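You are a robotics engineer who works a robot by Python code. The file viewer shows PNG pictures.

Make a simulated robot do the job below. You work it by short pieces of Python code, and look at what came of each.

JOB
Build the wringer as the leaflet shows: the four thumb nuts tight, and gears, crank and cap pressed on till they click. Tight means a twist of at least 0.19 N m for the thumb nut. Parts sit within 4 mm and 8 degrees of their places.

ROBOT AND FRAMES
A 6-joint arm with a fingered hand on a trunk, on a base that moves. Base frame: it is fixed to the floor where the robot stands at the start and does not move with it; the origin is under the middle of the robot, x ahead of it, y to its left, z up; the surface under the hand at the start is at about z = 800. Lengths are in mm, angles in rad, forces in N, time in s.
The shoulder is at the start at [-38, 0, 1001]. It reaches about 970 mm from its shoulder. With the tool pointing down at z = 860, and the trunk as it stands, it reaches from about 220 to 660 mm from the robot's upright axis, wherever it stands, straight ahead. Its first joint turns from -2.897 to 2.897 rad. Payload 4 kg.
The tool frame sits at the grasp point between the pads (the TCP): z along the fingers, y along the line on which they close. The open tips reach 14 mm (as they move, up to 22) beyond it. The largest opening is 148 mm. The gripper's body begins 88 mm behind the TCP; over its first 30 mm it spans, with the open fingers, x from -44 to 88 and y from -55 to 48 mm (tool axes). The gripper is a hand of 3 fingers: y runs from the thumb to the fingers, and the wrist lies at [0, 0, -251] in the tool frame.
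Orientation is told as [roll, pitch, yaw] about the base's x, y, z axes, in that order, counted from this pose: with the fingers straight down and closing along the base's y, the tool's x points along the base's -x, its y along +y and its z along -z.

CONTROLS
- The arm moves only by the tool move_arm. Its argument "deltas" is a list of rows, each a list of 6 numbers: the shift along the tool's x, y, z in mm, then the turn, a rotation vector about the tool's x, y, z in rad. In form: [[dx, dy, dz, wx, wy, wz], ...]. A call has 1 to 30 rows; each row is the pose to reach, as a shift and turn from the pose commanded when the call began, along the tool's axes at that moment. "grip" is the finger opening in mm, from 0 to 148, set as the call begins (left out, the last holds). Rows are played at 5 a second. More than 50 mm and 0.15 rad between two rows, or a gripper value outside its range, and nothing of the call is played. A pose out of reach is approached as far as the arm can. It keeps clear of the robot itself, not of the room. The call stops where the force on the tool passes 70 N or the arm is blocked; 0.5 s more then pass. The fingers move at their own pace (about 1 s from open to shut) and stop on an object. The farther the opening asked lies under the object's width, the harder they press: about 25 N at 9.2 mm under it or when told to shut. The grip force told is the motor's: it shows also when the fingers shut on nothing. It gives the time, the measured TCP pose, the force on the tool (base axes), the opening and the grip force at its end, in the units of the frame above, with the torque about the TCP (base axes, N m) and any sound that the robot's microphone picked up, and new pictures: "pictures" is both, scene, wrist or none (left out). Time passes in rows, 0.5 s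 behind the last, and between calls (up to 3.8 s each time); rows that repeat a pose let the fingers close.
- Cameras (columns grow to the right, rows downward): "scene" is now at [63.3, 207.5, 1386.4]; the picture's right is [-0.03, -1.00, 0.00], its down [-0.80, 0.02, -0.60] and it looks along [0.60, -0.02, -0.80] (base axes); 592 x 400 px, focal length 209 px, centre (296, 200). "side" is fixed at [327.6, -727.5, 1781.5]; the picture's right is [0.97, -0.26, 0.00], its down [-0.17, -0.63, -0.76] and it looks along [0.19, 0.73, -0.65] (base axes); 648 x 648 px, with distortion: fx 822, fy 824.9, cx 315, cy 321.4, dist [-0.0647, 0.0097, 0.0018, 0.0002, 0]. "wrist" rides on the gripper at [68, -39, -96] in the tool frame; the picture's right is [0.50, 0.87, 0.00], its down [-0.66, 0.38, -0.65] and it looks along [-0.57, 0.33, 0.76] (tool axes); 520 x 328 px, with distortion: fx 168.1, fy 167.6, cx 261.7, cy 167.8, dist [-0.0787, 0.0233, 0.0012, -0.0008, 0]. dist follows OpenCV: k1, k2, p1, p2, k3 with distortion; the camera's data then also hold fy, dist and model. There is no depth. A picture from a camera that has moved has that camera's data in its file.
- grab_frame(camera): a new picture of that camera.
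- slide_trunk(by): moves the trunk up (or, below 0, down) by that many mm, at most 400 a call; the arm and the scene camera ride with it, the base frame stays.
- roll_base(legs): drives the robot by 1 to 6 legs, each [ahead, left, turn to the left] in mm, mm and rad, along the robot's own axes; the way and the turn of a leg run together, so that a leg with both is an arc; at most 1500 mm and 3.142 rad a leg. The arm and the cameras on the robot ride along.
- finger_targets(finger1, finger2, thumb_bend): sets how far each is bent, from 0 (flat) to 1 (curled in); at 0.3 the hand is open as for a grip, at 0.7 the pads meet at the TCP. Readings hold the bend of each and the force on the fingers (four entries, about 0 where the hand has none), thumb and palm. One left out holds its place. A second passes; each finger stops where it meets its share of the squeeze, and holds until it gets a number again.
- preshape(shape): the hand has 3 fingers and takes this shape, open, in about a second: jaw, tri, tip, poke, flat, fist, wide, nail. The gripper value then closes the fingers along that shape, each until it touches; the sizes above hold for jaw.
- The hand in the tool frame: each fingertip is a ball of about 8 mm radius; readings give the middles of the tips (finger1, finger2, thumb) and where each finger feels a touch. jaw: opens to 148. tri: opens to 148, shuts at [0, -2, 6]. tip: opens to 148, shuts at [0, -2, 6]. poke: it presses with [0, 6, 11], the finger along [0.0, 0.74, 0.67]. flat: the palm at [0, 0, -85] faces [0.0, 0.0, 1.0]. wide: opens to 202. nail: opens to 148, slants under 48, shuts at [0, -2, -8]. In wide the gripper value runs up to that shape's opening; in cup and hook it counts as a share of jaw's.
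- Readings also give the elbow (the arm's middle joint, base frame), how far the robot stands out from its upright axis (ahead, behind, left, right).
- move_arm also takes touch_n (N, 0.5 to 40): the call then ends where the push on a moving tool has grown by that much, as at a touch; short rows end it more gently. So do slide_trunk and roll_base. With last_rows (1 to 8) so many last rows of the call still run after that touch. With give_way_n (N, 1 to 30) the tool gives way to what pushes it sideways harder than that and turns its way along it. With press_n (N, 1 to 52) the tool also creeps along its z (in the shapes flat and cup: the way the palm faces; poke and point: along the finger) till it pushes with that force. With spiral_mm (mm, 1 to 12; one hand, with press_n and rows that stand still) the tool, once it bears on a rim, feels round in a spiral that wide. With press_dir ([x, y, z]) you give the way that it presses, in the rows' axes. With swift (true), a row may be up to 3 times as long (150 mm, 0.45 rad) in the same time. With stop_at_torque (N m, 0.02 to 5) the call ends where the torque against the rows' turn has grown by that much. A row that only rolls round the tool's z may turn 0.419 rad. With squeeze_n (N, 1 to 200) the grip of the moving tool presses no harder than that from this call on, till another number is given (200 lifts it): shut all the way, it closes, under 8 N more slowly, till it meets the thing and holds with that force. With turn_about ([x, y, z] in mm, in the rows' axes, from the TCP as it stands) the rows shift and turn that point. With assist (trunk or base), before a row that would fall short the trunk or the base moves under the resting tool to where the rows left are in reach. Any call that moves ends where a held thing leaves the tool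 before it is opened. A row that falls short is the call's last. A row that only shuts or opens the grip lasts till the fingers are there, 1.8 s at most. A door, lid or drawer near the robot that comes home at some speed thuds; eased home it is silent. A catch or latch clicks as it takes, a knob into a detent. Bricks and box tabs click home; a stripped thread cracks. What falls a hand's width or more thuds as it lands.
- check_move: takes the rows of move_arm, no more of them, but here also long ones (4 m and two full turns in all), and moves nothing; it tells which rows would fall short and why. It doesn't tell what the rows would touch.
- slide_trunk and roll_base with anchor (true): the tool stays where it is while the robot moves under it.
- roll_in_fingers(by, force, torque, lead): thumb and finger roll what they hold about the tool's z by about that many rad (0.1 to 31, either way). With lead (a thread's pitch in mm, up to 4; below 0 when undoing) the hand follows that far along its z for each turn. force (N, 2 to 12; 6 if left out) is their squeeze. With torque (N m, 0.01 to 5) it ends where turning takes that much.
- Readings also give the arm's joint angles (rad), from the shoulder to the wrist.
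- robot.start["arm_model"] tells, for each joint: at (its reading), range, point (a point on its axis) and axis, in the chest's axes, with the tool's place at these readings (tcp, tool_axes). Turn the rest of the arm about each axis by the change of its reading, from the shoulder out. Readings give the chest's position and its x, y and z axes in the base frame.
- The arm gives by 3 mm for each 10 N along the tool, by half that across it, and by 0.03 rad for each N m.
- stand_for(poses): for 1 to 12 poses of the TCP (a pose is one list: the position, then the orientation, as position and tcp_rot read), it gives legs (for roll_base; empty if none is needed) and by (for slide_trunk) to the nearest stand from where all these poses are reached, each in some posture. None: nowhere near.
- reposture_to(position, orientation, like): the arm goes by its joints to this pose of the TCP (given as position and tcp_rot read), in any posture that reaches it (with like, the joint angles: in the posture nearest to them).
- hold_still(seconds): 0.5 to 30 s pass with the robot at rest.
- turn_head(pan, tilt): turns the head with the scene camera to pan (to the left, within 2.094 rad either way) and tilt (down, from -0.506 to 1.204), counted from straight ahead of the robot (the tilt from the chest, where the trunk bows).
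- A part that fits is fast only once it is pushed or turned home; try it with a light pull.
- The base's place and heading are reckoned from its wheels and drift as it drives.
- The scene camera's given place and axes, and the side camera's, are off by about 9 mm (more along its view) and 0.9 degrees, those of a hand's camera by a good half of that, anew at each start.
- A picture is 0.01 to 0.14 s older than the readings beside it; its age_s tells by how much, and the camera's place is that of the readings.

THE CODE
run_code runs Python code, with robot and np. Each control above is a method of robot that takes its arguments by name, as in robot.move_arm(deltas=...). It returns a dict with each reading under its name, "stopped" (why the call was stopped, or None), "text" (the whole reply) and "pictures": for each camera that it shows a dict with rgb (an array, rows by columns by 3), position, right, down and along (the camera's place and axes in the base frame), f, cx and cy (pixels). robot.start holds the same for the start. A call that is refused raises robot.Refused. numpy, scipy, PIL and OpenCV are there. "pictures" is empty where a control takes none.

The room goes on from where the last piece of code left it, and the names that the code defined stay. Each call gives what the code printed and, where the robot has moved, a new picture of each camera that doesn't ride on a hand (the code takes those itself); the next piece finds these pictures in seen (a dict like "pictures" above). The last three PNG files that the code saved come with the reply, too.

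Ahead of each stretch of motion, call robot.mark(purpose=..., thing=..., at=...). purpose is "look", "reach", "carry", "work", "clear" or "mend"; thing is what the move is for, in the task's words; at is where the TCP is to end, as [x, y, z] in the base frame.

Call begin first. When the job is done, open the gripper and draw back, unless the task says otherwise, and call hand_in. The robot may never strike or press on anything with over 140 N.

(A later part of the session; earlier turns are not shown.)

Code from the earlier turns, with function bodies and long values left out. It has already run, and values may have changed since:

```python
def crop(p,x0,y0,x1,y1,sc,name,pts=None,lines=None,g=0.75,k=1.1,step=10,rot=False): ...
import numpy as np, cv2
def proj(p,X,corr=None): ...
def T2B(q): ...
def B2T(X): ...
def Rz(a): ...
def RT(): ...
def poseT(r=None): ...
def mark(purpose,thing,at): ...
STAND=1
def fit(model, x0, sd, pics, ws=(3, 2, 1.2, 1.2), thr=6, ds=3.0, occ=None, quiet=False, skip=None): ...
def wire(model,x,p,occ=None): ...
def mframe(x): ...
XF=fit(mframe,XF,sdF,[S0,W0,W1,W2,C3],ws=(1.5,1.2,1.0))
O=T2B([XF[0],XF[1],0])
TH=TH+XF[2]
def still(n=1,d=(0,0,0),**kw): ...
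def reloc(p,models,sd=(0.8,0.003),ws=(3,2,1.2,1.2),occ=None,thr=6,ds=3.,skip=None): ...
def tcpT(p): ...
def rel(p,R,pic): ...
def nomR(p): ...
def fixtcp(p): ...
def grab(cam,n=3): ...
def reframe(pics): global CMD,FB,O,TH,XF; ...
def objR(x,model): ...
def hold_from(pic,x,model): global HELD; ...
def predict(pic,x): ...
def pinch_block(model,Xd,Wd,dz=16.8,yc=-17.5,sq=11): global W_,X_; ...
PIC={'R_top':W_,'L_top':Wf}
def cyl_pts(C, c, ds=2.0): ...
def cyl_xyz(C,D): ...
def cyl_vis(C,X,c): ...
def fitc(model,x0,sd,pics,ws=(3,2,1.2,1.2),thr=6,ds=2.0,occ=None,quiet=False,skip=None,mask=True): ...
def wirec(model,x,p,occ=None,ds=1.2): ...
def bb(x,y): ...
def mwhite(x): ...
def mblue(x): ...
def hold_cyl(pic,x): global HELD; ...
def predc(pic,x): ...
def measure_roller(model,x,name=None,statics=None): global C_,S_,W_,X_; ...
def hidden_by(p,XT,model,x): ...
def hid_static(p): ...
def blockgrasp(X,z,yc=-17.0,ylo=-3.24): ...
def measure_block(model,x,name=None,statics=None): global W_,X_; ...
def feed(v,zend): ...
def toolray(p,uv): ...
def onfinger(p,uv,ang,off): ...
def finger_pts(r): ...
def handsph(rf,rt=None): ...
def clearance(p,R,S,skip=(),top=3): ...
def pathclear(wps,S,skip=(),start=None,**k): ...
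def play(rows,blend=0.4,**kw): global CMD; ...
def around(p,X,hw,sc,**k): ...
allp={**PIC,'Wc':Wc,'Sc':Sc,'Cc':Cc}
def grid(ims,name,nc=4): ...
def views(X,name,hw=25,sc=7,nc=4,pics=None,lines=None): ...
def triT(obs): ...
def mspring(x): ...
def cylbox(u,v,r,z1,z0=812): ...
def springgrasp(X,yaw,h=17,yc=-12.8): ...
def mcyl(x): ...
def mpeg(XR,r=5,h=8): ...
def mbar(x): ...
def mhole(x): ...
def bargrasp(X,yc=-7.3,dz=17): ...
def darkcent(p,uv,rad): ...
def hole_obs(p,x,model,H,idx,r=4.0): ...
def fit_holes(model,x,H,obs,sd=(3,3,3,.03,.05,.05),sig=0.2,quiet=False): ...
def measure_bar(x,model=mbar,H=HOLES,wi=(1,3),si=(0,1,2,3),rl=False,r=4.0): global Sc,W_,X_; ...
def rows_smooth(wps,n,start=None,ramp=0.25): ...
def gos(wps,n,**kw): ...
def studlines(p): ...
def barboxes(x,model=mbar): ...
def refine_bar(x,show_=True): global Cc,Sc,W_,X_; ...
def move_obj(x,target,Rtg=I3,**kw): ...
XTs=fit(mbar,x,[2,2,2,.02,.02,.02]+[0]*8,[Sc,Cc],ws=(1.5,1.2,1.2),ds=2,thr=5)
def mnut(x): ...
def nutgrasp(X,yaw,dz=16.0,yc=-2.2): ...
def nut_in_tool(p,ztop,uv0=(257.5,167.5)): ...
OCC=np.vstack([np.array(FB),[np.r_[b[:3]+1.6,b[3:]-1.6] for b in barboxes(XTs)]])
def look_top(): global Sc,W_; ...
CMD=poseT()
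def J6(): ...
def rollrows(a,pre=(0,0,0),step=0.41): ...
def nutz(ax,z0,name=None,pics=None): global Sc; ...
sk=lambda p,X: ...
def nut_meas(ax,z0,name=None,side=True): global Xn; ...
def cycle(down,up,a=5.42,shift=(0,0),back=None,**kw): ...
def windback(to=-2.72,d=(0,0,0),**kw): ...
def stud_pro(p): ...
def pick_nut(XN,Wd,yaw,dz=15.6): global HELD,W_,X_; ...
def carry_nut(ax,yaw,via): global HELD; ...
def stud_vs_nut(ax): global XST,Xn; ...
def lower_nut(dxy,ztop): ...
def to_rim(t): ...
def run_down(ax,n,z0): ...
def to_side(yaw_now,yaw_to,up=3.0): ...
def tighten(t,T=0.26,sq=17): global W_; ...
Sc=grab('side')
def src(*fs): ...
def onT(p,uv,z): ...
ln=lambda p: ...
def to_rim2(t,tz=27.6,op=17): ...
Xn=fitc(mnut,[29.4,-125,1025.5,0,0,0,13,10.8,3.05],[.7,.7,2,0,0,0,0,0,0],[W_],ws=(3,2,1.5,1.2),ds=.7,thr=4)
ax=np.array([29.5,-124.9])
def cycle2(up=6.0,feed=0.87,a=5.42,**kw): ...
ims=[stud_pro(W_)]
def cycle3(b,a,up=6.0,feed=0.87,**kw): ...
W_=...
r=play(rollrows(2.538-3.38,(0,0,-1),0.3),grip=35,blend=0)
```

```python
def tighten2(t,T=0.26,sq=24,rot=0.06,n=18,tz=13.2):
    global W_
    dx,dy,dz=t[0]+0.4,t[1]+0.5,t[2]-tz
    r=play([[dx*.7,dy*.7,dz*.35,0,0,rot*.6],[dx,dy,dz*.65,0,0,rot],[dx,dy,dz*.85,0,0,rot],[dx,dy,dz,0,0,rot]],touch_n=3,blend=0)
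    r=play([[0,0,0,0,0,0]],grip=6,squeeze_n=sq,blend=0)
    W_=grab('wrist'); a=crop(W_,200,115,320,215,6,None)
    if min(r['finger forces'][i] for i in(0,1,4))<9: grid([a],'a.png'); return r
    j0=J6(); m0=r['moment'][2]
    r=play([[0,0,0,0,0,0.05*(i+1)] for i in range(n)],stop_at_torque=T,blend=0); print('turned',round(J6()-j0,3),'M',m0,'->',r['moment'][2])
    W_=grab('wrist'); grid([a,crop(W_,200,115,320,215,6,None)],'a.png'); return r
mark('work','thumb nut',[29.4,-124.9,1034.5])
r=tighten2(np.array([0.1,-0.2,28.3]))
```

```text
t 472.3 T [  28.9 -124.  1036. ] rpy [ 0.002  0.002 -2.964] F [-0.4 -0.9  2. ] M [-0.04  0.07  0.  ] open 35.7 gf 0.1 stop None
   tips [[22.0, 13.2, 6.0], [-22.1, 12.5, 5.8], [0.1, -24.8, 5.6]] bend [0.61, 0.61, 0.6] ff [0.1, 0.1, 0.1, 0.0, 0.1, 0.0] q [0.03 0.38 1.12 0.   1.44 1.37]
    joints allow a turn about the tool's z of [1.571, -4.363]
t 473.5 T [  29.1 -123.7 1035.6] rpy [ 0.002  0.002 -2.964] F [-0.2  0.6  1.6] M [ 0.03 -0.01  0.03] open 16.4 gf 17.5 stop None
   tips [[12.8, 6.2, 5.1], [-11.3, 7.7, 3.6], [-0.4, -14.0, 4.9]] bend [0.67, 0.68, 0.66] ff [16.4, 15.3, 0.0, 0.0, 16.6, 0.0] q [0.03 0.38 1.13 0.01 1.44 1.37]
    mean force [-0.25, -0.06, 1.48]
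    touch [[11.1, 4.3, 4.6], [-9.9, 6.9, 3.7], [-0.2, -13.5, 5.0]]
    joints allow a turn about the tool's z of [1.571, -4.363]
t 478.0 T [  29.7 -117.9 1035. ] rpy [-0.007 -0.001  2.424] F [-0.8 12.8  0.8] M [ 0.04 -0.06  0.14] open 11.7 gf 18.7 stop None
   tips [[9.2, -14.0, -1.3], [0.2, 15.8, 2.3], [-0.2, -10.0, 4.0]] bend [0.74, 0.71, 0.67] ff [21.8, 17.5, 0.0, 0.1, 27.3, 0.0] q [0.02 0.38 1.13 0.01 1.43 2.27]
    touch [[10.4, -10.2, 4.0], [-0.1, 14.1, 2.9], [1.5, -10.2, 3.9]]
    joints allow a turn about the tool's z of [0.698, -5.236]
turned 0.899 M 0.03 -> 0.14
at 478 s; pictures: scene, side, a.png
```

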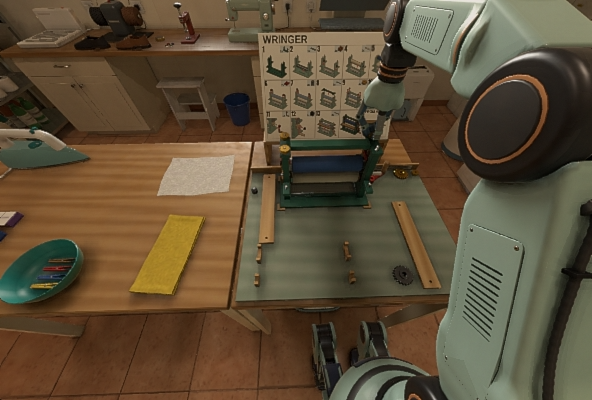

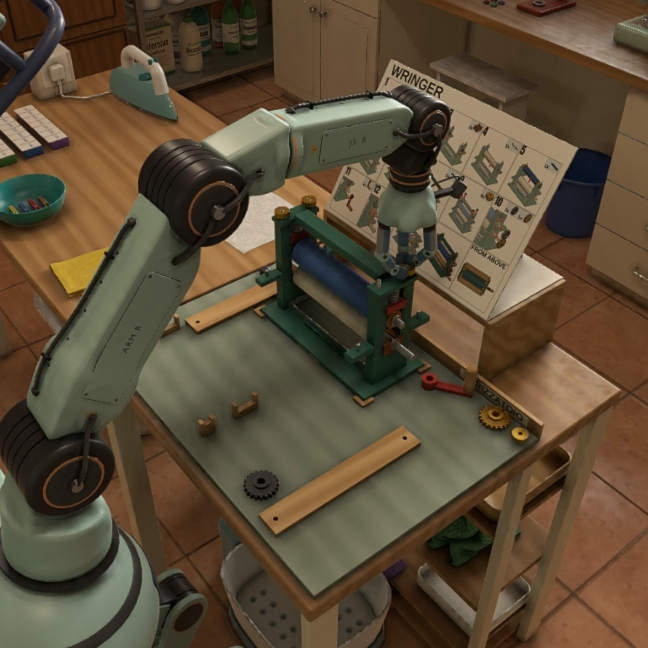

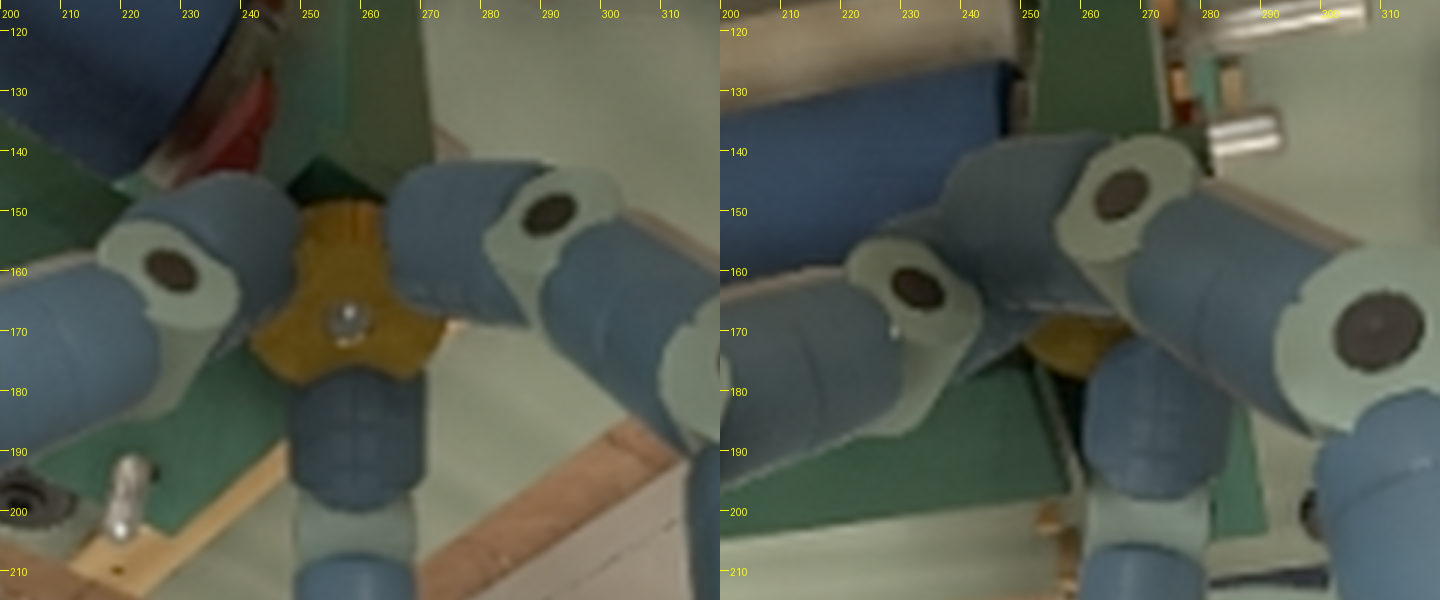

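```python
mark('mend','thumb nut',[29.4,-124.9,1036])
Sc_before=Sc
print(CMD[0])
r=play([[0,0,0,0,0,0]],grip=35,blend=0)
r=play(rollrows(-0.85,(0,0,0),0.3),blend=0)
Sc1=grab('side')
a=crop(Sc_before,230,440,400,600,4,None); b=crop(Sc1,230,440,400,600,4,None); grid([a,b],'b.png')
def shift(p,q,x0,y0,x1,y1):
    A=p['rgb'][y0:y1,x0:x1].mean(2).astype(np.float32); B=q['rgb'][y0:y1,x0:x1].mean(2).astype(np.float32)
    M=np.float32([[1,0,0],[0,1,0]]); cc,M=cv2.findTransformECC(A,B,M,cv2.MOTION_TRANSLATION,(3,100,1e-6),None,1); return M[:,2].round(2),round(cc,3)
for nm,b_ in dict(gear=(235,462,285,508),cradles=(190,388,265,440),n4=(470,400,545,450),tablecorner=(280,580,350,630),tableright=(580,360,630,420),leaflet=(500,130,580,200),base=(340,370,400,412),other=(60,250,110,300),board=(380,420,430,460),matcorner=(295,570,330,600)).items(): print(nm,shift(Sc_before,Sc1,*b_))
W_=grab('wrist'); crop(W_,200,100,350,200,7,'a.png')
```

```text
[  29.57839667 -124.48145137 1034.90210838]
t 480.4 T [  28.3 -118.8 1035. ] rpy [-0.01  -0.002  2.427] F [-0.5 -1.5  1.9] M [-0.04  0.04  0.03] open 35.3 gf 0.1 stop None
   tips [[23.9, 13.8, 6.2], [-19.6, 14.1, 5.2], [0.5, -25.3, 5.9]] bend [0.59, 0.61, 0.6] ff [0.0, 0.2, 0.1, 0.0, 0.1, 0.0] q [0.02 0.38 1.13 0.01 1.44 2.27]
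    mean force [-0.08, 0.38, 1.71]
    joints allow a turn about the tool's z of [0.698, -5.236]
t 481.6 T [  30.1 -125.8 1035. ] rpy [ 0.004  0.001 -3.011] F [-0.7 -1.7  2.1] M [-0.03  0.08 -0.01] open 35.5 gf 0.0 stop None
   tips [[22.0, 12.1, 6.3], [-22.3, 12.1, 5.1], [0.5, -25.3, 5.9]] bend [0.61, 0.61, 0.6] ff [0.0, 0.1, 0.0, 0.0, 0.1, 0.0] q [0.03 0.38 1.12 0.   1.44 1.42]
    joints allow a turn about the tool's z of [1.571, -4.363]
gear (array([ 1.6 , -0.46], dtype=float32), 0.967)
cradles (array([ 1.22, -0.22], dtype=float32), 0.972)
n4 (array([ 1.08, -0.87], dtype=float32), 0.99)
tablecorner (array([ 1.05, -0.48], dtype=float32), 0.897)
tableright (array([-0.01, -0.  ], dtype=float32), 1.0)
leaflet (array([-0.  , -0.01], dtype=float32), 1.0)
base (array([ 1.22, -0.62], dtype=float32), 0.992)
other (array([0.94, 0.21], dtype=float32), 0.981)
board (array([ 1.28, -0.65], dtype=float32), 0.979)
matcorner (array([ 2.08, -0.73], dtype=float32), 0.99)
at 484 s; pictures: scene, side, b.png, a.png
```

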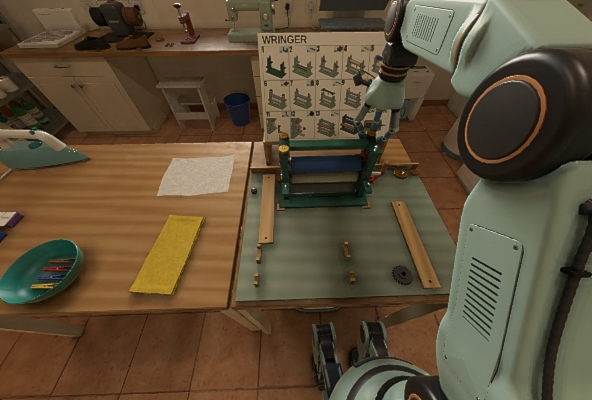

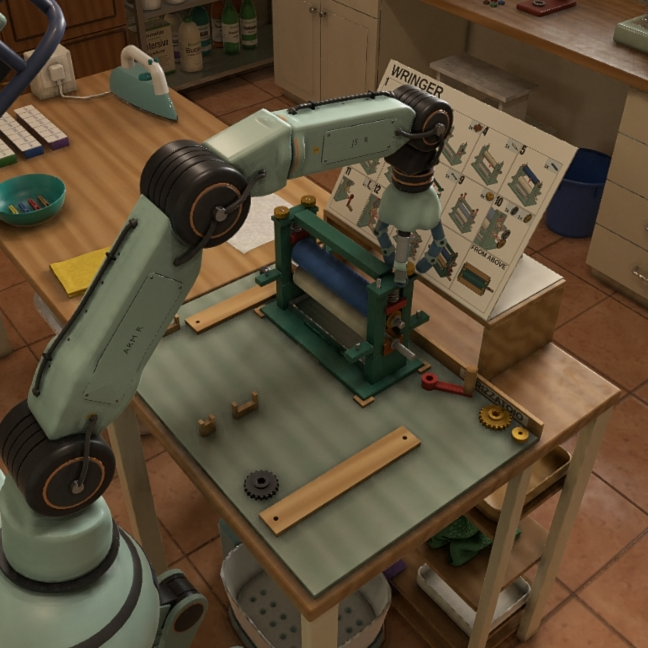

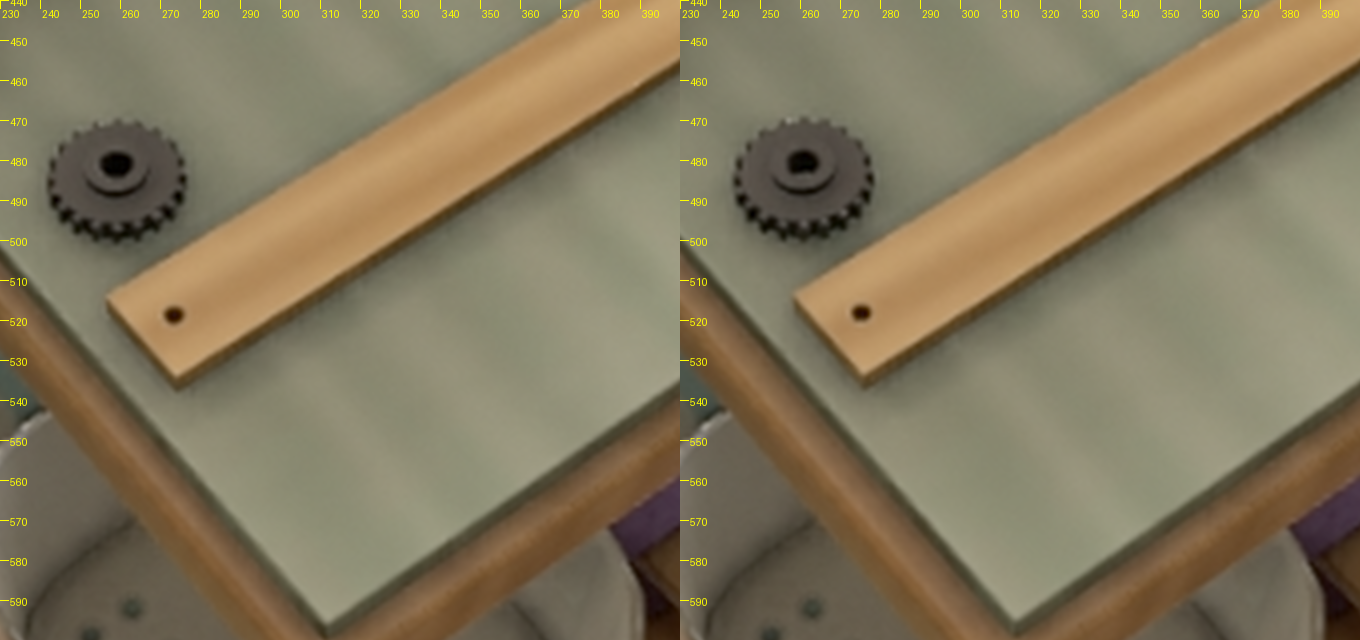

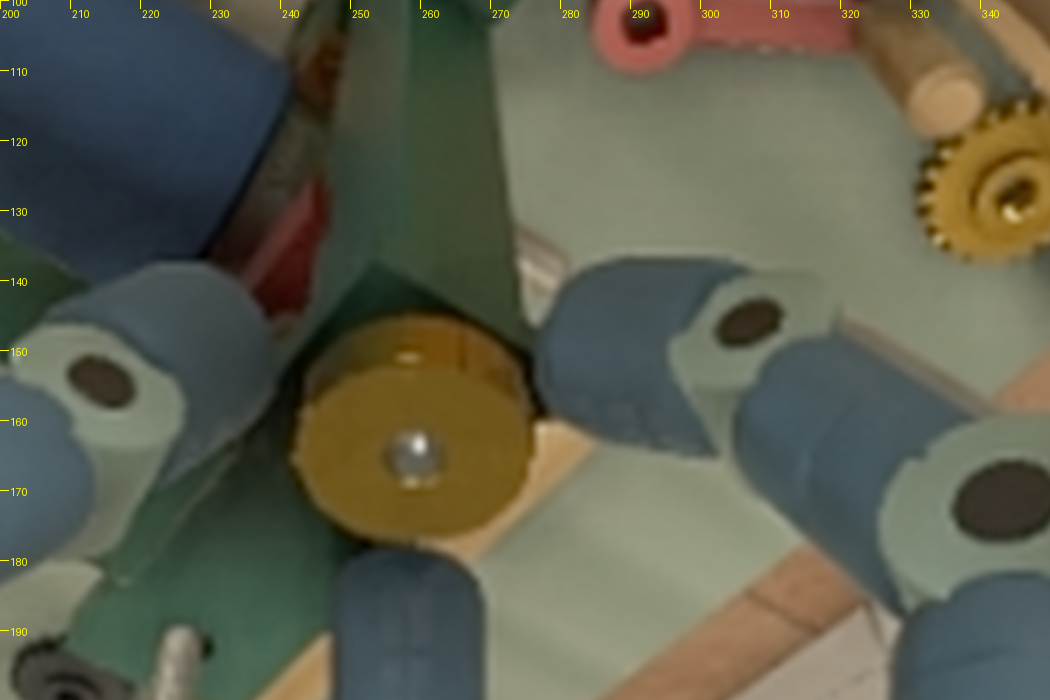

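```python
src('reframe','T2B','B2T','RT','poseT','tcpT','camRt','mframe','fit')
print(O,TH,XF[:6],STAND)
Sc=grab('side'); Sc['adj']=np.array(Sc_before['adj'])
xf=fit(mframe,XF,[3,3,0,0.01]+[0]*(len(XF)-4),[Sc],ws=(3,2,1.5,1.2),occ=OCC)
xf0=fit(mframe,XF,[3,3,0,0.01]+[0]*(len(XF)-4),[Sc_before],ws=(3,2,1.5,1.2),occ=OCC)
print(xf[:4]-xf0[:4])
```

```text
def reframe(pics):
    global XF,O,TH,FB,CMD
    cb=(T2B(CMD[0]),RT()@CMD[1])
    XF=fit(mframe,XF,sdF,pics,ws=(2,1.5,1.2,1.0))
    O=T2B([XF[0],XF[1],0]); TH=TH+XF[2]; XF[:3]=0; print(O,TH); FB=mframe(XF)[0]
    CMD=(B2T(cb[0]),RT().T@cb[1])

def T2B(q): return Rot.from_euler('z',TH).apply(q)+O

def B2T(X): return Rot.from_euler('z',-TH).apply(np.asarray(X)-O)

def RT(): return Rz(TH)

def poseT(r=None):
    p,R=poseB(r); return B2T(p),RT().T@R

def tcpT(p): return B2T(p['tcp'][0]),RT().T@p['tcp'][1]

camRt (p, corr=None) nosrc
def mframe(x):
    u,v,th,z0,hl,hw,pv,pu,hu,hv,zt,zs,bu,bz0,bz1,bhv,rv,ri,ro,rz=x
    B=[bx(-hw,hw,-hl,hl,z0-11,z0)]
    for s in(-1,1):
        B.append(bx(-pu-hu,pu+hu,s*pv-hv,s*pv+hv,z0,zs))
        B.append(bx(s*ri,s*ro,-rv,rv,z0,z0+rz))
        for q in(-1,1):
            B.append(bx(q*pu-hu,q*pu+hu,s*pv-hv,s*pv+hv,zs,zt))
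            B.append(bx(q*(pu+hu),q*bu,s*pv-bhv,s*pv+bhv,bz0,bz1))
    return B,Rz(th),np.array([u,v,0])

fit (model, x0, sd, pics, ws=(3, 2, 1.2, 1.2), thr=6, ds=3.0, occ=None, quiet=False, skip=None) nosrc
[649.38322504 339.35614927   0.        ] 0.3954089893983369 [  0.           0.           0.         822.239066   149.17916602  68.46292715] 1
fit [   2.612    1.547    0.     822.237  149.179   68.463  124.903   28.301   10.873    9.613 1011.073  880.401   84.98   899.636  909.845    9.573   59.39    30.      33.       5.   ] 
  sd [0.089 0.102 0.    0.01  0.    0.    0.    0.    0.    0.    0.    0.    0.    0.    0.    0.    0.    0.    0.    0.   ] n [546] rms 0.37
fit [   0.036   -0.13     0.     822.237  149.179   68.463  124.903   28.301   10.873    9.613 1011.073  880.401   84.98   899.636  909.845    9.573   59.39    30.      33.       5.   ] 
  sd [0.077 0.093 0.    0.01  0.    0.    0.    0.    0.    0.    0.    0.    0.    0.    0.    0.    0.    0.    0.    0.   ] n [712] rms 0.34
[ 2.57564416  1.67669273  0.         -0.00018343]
at 488 s; pictures: none, as the robot has not moved
```

```python
sd3=[3,3,0.01]+[0]*(len(XF)-3)
xf=fit(mframe,XF,sd3,[Sc],ws=(3,2,1.5,1.2),occ=OCC,quiet=True)
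xf0=fit(mframe,XF,sd3,[Sc_before],ws=(3,2,1.5,1.2),occ=OCC,quiet=True)
d=xf[:3]-xf0[:3]; print(d)
FRAMES={'A':(O.copy(),TH)}
for p in list(allp.values())+list(PIC.values()): p.setdefault('frame','A')
SIDE_ADJ=np.array(Sc_before['adj']); SIDE_REF=xf0[:3].copy()
def shift_frame(d):
    global O,TH,CMD
    cb=(T2B(CMD[0]),RT()@CMD[1])
    O=T2B([d[0],d[1],0]); TH=TH+d[2]
    CMD=(B2T(cb[0]),RT().T@cb[1]); print('frame now',O,TH)
shift_frame(d)
class inframe:
    def __init__(s,k): s.k=k
    def __enter__(s):
        global O,TH
        s.old=(O,TH); O,TH=FRAMES[s.k]
    def __exit__(s,*a):
        global O,TH
        O,TH=s.old
t=nut_meas(ax,1021.5,'a.png',side=True)
o,dd=toolray(W_,darkcent(W_,(258.7,165),5.2)); print(CMD[0],poseT()[0])
for z in(1,2,3,4): print(z+10.8,(o+dd*(z-o[2])/dd[2]).round(2))
crop(W_,200,100,350,200,7,'b.png',lines=wire(mbar,XTs,W_)+wirec(mnut,Xn,W_))
```

```text
[2.49177051 1.66672356 0.00392084]
frame now [651.04073031 341.85406121   0.        ] 0.39932982660445526
reloc n 509 rms 0.44 dTCP [-0.64 -2.48  0.01] drot [-0.0032  0.0025 -0.0067]
reloc n 1332 rms 0.34 dTCP [ 0.06 -1.95  0.65] drot [-0.0006 -0.0001 -0.0041]
nut [  29.43 -124.26 1022.5 ] in tool [ 3.81 -4.42 13.25]
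[  26.59181277 -126.25340727 1034.90210838] [  27.10923367 -127.52782189 1035.        ]
11.8 [ 6.05 -2.63  1.  ]
12.8 [ 5.34 -2.23  2.  ]
13.8 [ 4.63 -1.83  3.  ]
14.8 [ 3.92 -1.43  4.  ]
at 493 s; pictures: a.png, b.png
```

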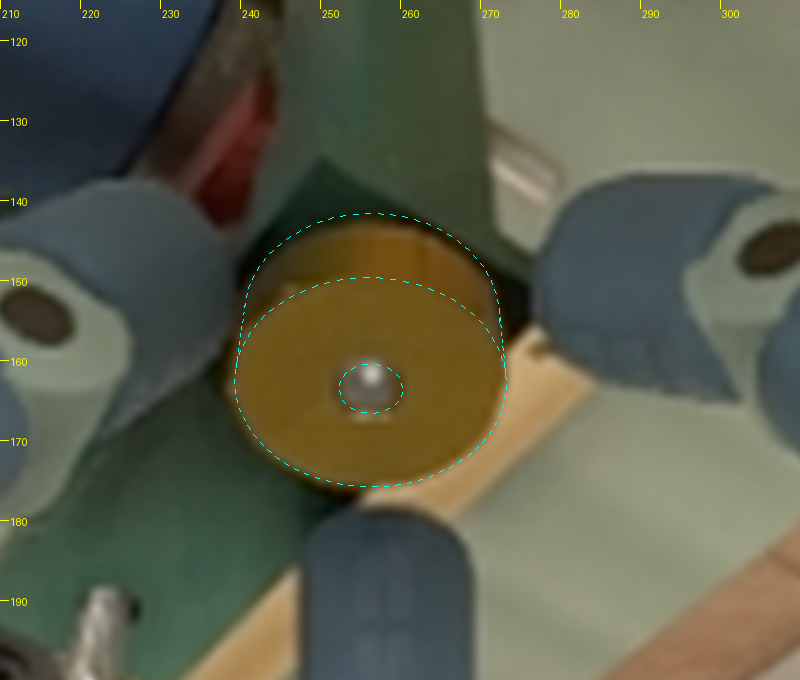

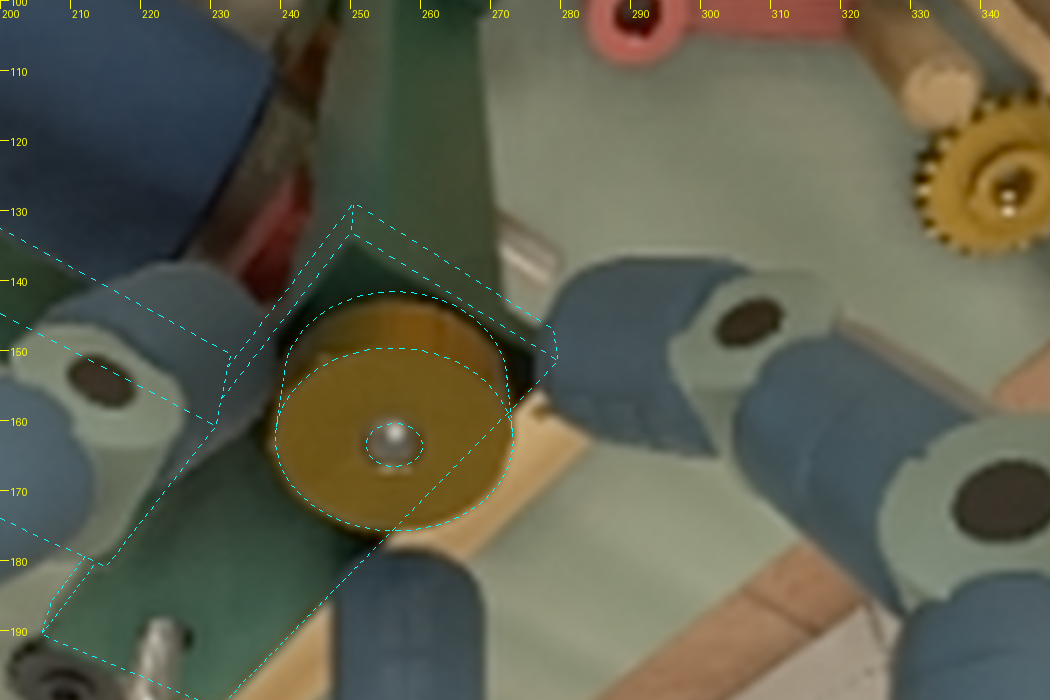

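```python
Sc2=grab('side'); W2=grab('wrist')
regs=dict(gear=(235,462,285,508),cradles=(190,388,265,440),n4=(470,400,545,450),tableright=(580,360,630,420),base=(340,370,400,412),board=(380,420,430,460),matcorner=(295,570,330,600),topleft=(268,192,325,235),topright=(360,270,385,310),hand=(385,180,440,240),elbow=(150,145,240,245),robotbase=(0,400,110,520),basefoot=(170,570,210,630))
for nm,b_ in regs.items(): print(nm,'before->1',shift(Sc_before,Sc1,*b_),'1->now',shift(Sc1,Sc2,*b_),'last->now',shift(Sc,Sc2,*b_))
print('wrist nut',shift(W_,W2,240,135,278,176),'gear',shift(W_,W2,328,110,360,138))
print(W_['position'],W2['position'])
```

```text
gear before->1 (array([ 1.6 , -0.46], dtype=float32), 0.967) 1->now (array([-0.27, -1.18], dtype=float32), 0.977) last->now (array([-0.1 , -0.24], dtype=float32), 0.987)
cradles before->1 (array([ 1.22, -0.22], dtype=float32), 0.972) 1->now (array([-0.7 , -0.81], dtype=float32), 0.994) last->now (array([-0.21, -0.1 ], dtype=float32), 0.99)
n4 before->1 (array([ 1.08, -0.87], dtype=float32), 0.99) 1->now (array([-1.23, -1.92], dtype=float32), 0.978) last->now (array([-0.23, -0.33], dtype=float32), 0.98)
tableright before->1 (array([-0.01, -0.  ], dtype=float32), 1.0) 1->now (array([0., 0.], dtype=float32), 1.0) last->now (array([-0.,  0.], dtype=float32), 1.0)
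base before->1 (array([ 1.22, -0.62], dtype=float32), 0.992) 1->now (array([-1.25, -1.37], dtype=float32), 0.989) last->now (array([-0.23, -0.25], dtype=float32), 0.994)
board before->1 (array([ 1.28, -0.65], dtype=float32), 0.979) 1->now (array([-0.94, -1.57], dtype=float32), 0.994) last->now (array([-0.25, -0.26], dtype=float32), 0.964)
matcorner before->1 (array([ 2.08, -0.73], dtype=float32), 0.99) 1->now (array([ 0.21, -1.7 ], dtype=float32), 0.99) last->now (array([-0.02, -0.29], dtype=float32), 0.978)
topleft before->1 (array([ 0.73, -0.12], dtype=float32), 0.986) 1->now (array([-1.61, -0.81], dtype=float32), 0.987) last->now (array([-0.29, -0.1 ], dtype=float32), 0.985)
topright before->1 (array([ 1.61, -0.64], dtype=float32), 0.976) 1->now (array([-1.84, -1.32], dtype=float32), 0.979) last->now (array([-0.28, -0.24], dtype=float32), 0.971)
hand before->1 (array([0.35, 7.48], dtype=float32), 0.768) 1->now (array([0.01, 0.5 ], dtype=float32), 0.976) last->now (array([0.04, 0.43], dtype=float32), 0.978)
elbow before->1 (array([1.68, 0.66], dtype=float32), 0.992) 1->now (array([-0.18, -0.14], dtype=float32), 0.996) last->now (array([-0.2 , -0.16], dtype=float32), 0.995)
robotbase before->1 (array([0.04, 0.01], dtype=float32), 0.998) 1->now (array([ 0.07, -0.05], dtype=float32), 0.999) last->now (array([ 0.07, -0.09], dtype=float32), 0.998)
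basefoot before->1 (array([-0.  ,  0.01], dtype=float32), 0.999) 1->now (array([ 0.03, -0.03], dtype=float32), 0.999) last->now (array([ 0.01, -0.01], dtype=float32), 0.999)
wrist nut (array([-0.78,  0.36], dtype=float32), 0.976) gear (array([-0.11,  0.18], dtype=float32), 0.931)
[ 762.8  303.7 1131.5] [ 762.8  302.5 1131.3]
at 499 s; pictures: none, as the robot has not moved
```

```python
r=still(2,d=(2.0,3.0,6),blend=0)
print(r['text'][:900])
Sc3=grab('side'); W3=grab('wrist')
for nm in ['gear','n4','base','topleft']: print(nm,shift(Sc2,Sc3,*regs[nm]))
crop(W3,200,100,350,200,7,'a.png'); crop(Sc3,350,170,470,320,6,'b.png')
```

```text
t 499.6 T [  29.  -123.6 1041.6] rpy [ 0.001  0.003 -3.017] F [-0.  -0.6 -0.4] M [-0.01 -0.03 -0.02] open 35.1 gf 0.1 stop None
   tips [[22.0, 12.1, 6.3], [-21.9, 13.0, 6.1], [0.5, -25.3, 5.9]] bend [0.61, 0.6, 0.6] ff [0.1, 0.0, 0.0, 0.0, 0.1, 0.0] q [0.02 0.39 1.09 0.   1.46 1.43]
    joints allow a turn about the tool's z of [1.571, -4.363]
time: 499.6
position: [725.8, 239.2, 1041.6]
tcp_rot: [0.001, 0.003, -2.618]
contact_force: [0.2, -0.6, -0.4]
moment: [0.0, -0.03, -0.02]
opening: 35.1
grip_force: 0.1
shape: tip
bend: [0.61, 0.6, 0.6]
finger forces: [0.1, 0.0, 0.0, 0.0, 0.1, 0.0]
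fingertips: [[22.0, 12.1, 6.3], [-21.9, 13.0, 6.1], [0.5, -25.3, 5.9]]
joint angles: [0.023, 0.389, 0.0, 1.094, 0.002, 1.461, 1.431]
elbow: [402.3, 111.0, 1291.8]
joints allow a turn about the tool's z of: [1.571, -4.363]
trunk travel left (down, up): [-150.0, 167.0]
robot x, y, heading: [216.2, 33.4, 0.401]
stands out: [638.0, 316.0, 337.0, 260.0]
chest position: [153.9, 8.1, 1006.9]
chest axes: [[0.9015, 0.3859, -0.196], [-0.3935, 0.9193, 0.0], [0.1802, 0.0771, 0.9806]]
head pan, tilt: [-0.03, 0.929]
gear (array([-0.01, -0.04], dtype=float32), 0.998)
n4 (array([-0.  , -0.06], dtype=float32), 0.999)
base (array([-0.  , -0.05], dtype=float32), 0.999)
topleft (array([-0.06, -0.18], dtype=float32), 0.992)
at 500 s; pictures: scene, side, a.png, b.png
```

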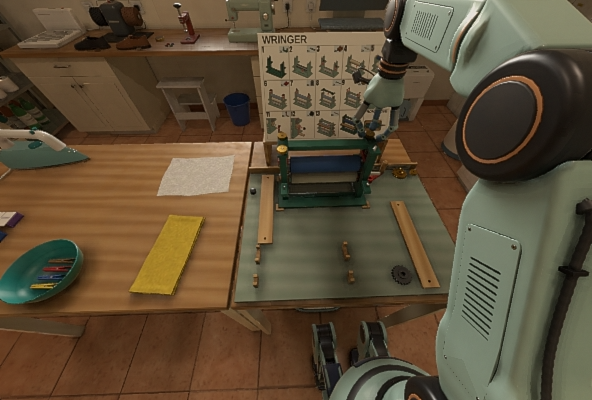

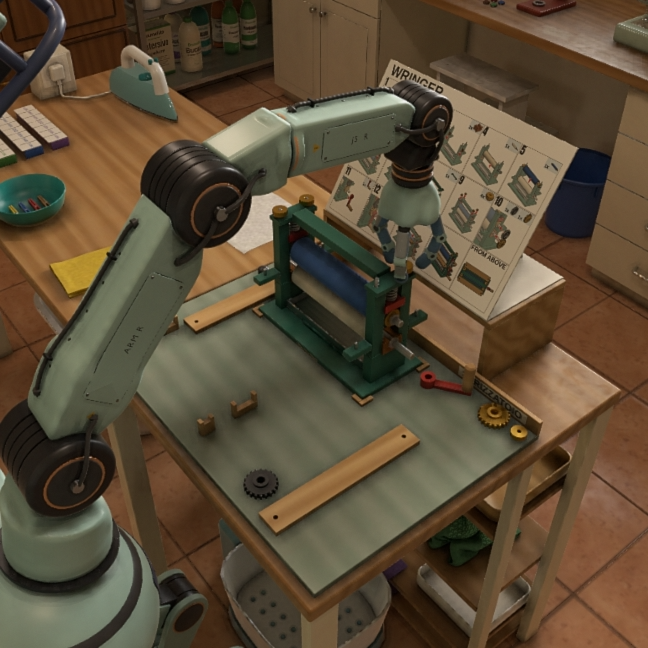

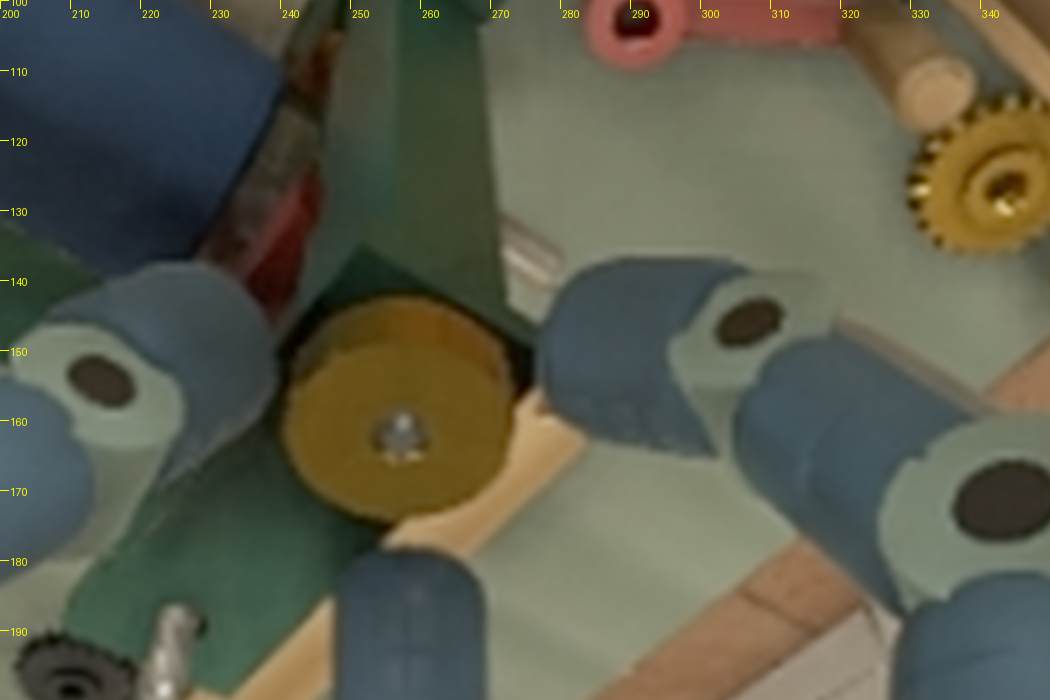

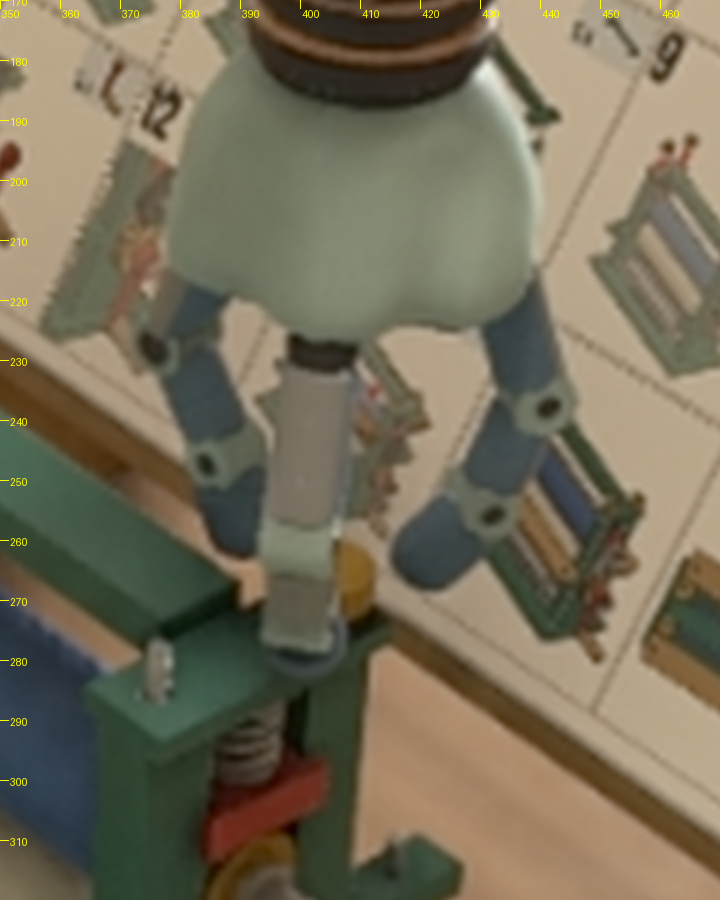

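```python
def track(quiet=True):
    """shift table frame with the wringer, by the fixed side camera"""
    global Sc
    Sc=grab('side'); Sc['adj']=SIDE_ADJ.copy()
    xf=fit(mframe,XF,[4,4,0.02]+[0]*(len(XF)-3),[Sc],ws=(4,3,2,1.5,1.2),occ=OCC,quiet=quiet)
    d=xf[:3]-SIDE_REF; print('moved',d.round(4)); shift_frame(d); return d
track(False); track()
print('total',Rz(-FRAMES['A'][1])@(O-FRAMES['A'][0]),TH-FRAMES['A'][1])
t=nut_meas(ax,1021.5,'a.png',side=True)
print(CMD[0],poseT()[0],tcpT(W_)[0])
crop(W_,200,100,350,200,7,'b.png',lines=wire(mbar,XTs,W_)+wirec(mnut,Xn,W_))
c=proj(Sc,T2B(Xn[:3])[None])[0]
crop(Sc,c[0]-45,c[1]-30,c[0]+30,c[1]+40,13,'c.png',lines=wirec(mnut,Xn,Sc)+wire(mbar,XTs,Sc))
```

```text
fit [  -0.322    2.843    0.005  822.239  149.179   68.463  124.903   28.301   10.873    9.613 1011.073  880.401   84.98   899.636  909.845    9.573   59.39    30.      33.       5.   ] 
  sd [0.066 0.098 0.001 0.    0.    0.    0.    0.    0.    0.    0.    0.    0.    0.    0.    0.    0.    0.    0.    0.   ] n [786] rms 0.32
moved [-0.408   2.8176  0.0037]
frame now [649.56934358 344.29134768   0.        ] 0.4030364325793163
moved [0.2142 0.0824 0.0012]
frame now [649.73401294 344.45115024   0.        ] 0.4042636260089659
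total [2.28624206 4.56674766 0.        ] 0.008854636610629019
reloc n 537 rms 0.39 dTCP [-1.05  0.41 -1.71] drot [-0.0012 -0.0018 -0.0001]
reloc n 1354 rms 0.32 dTCP [ 0.11 -0.11  0.98] drot [-0.0008 -0.0004 -0.0006]
nut [  29.07 -124.68 1022.29] in tool [ 2.23 -2.45 17.62]
[  28.16320173 -126.2947031  1040.90210838] [  28.53480007 -126.68703248 1041.6       ] [  27.08257    -127.30836178 1039.90849255]
at 500 s; pictures: a.png, b.png, c.png
```

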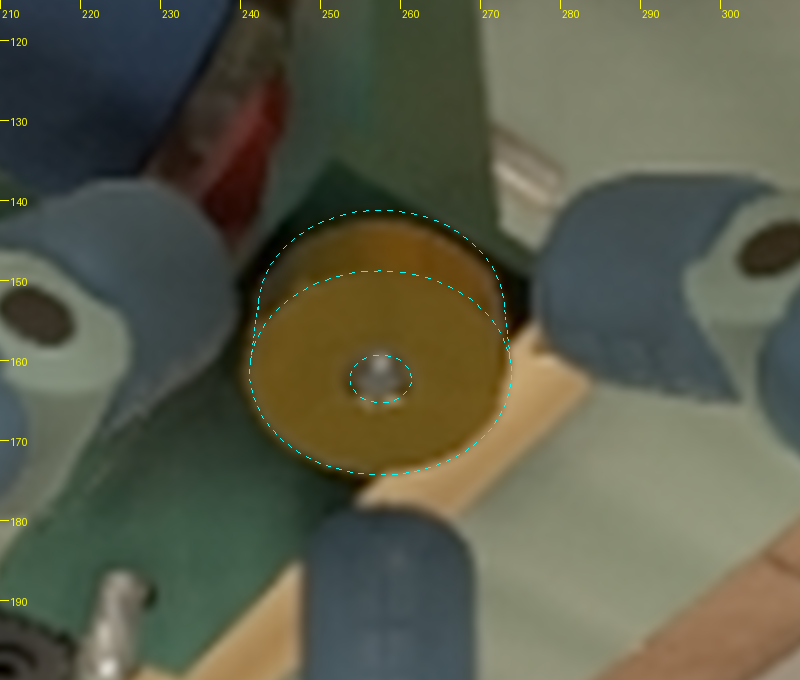

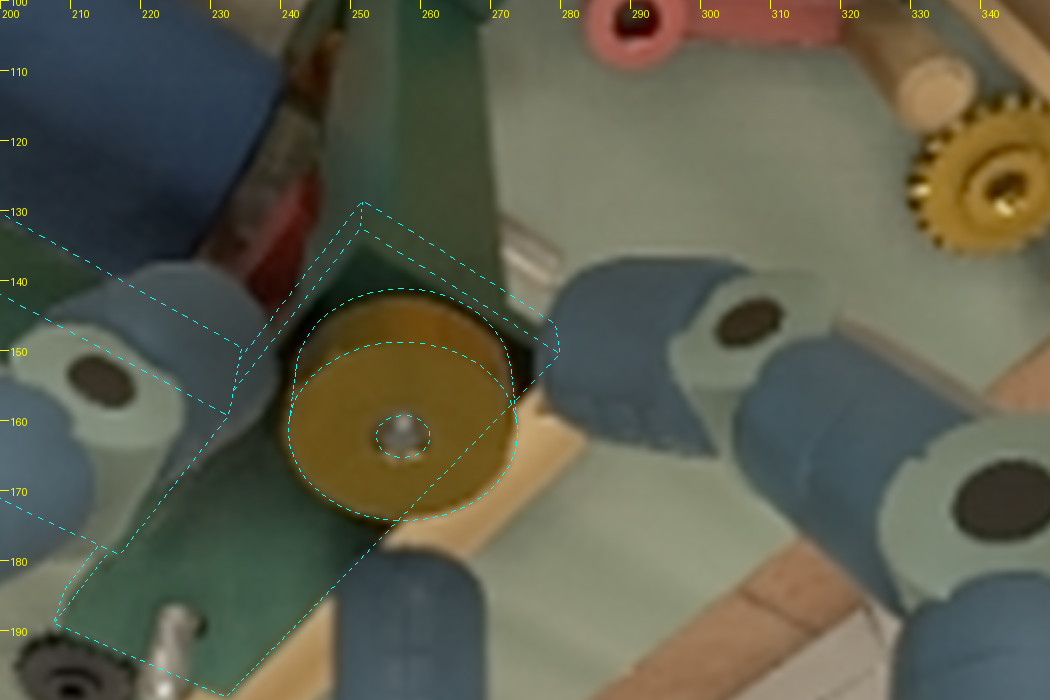

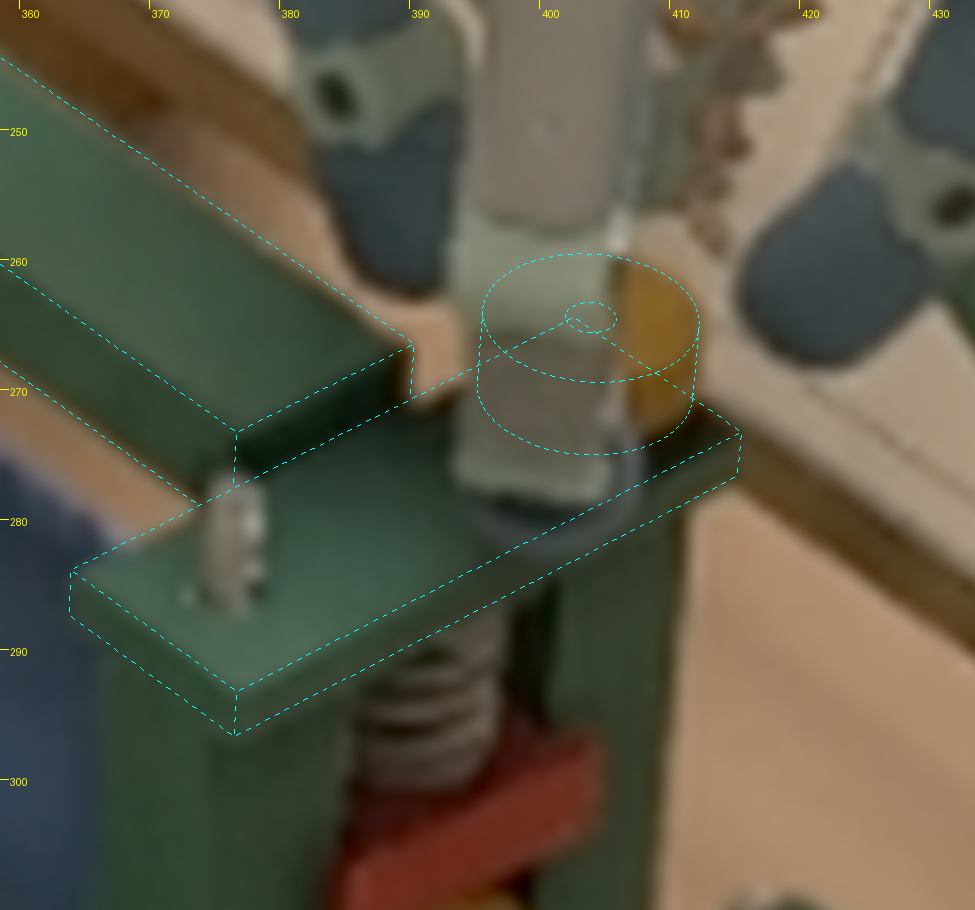

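```python
XL=[]
for a_ in [(29.3,125.2),(-28.3,125.4)]:
    XL.append(fitc(mnut,[*a_,1021.5,0,0,0,13,10.8,3.05],[.3,.3,2,0,0,0,0,1,0],[Sc],ws=(2,1.5,1.2),ds=.7,thr=4))
a=crop(Sc,262,185,322,235,14,None)
b=crop(Sc,262,185,322,235,14,None,lines=sum([wirec(mnut,x,Sc) for x in XL],[])+wire(mbar,XTs,Sc)); grid([a,b],'a.png')
S_=grab('scene',5); crop(S_,270,122,310,162,20,'b.png')
crop(W_,0,0,520,328,2,'c.png')
```

```text
fit [  29.203  125.298 1023.08     0.       0.       0.      13.      10.299    3.05 ] 
  sd [0.237 0.276 0.473 0.    0.    0.    0.    0.464 0.   ] n [234] rms 0.15
fit [ -28.529  125.525 1020.894    0.       0.       0.      13.      12.483    3.05 ] 
  sd [0.266 0.302 0.51  0.    0.    0.    0.    0.5   0.   ] n [238] rms 0.17
at 500 s; pictures: a.png, b.png, c.png
```

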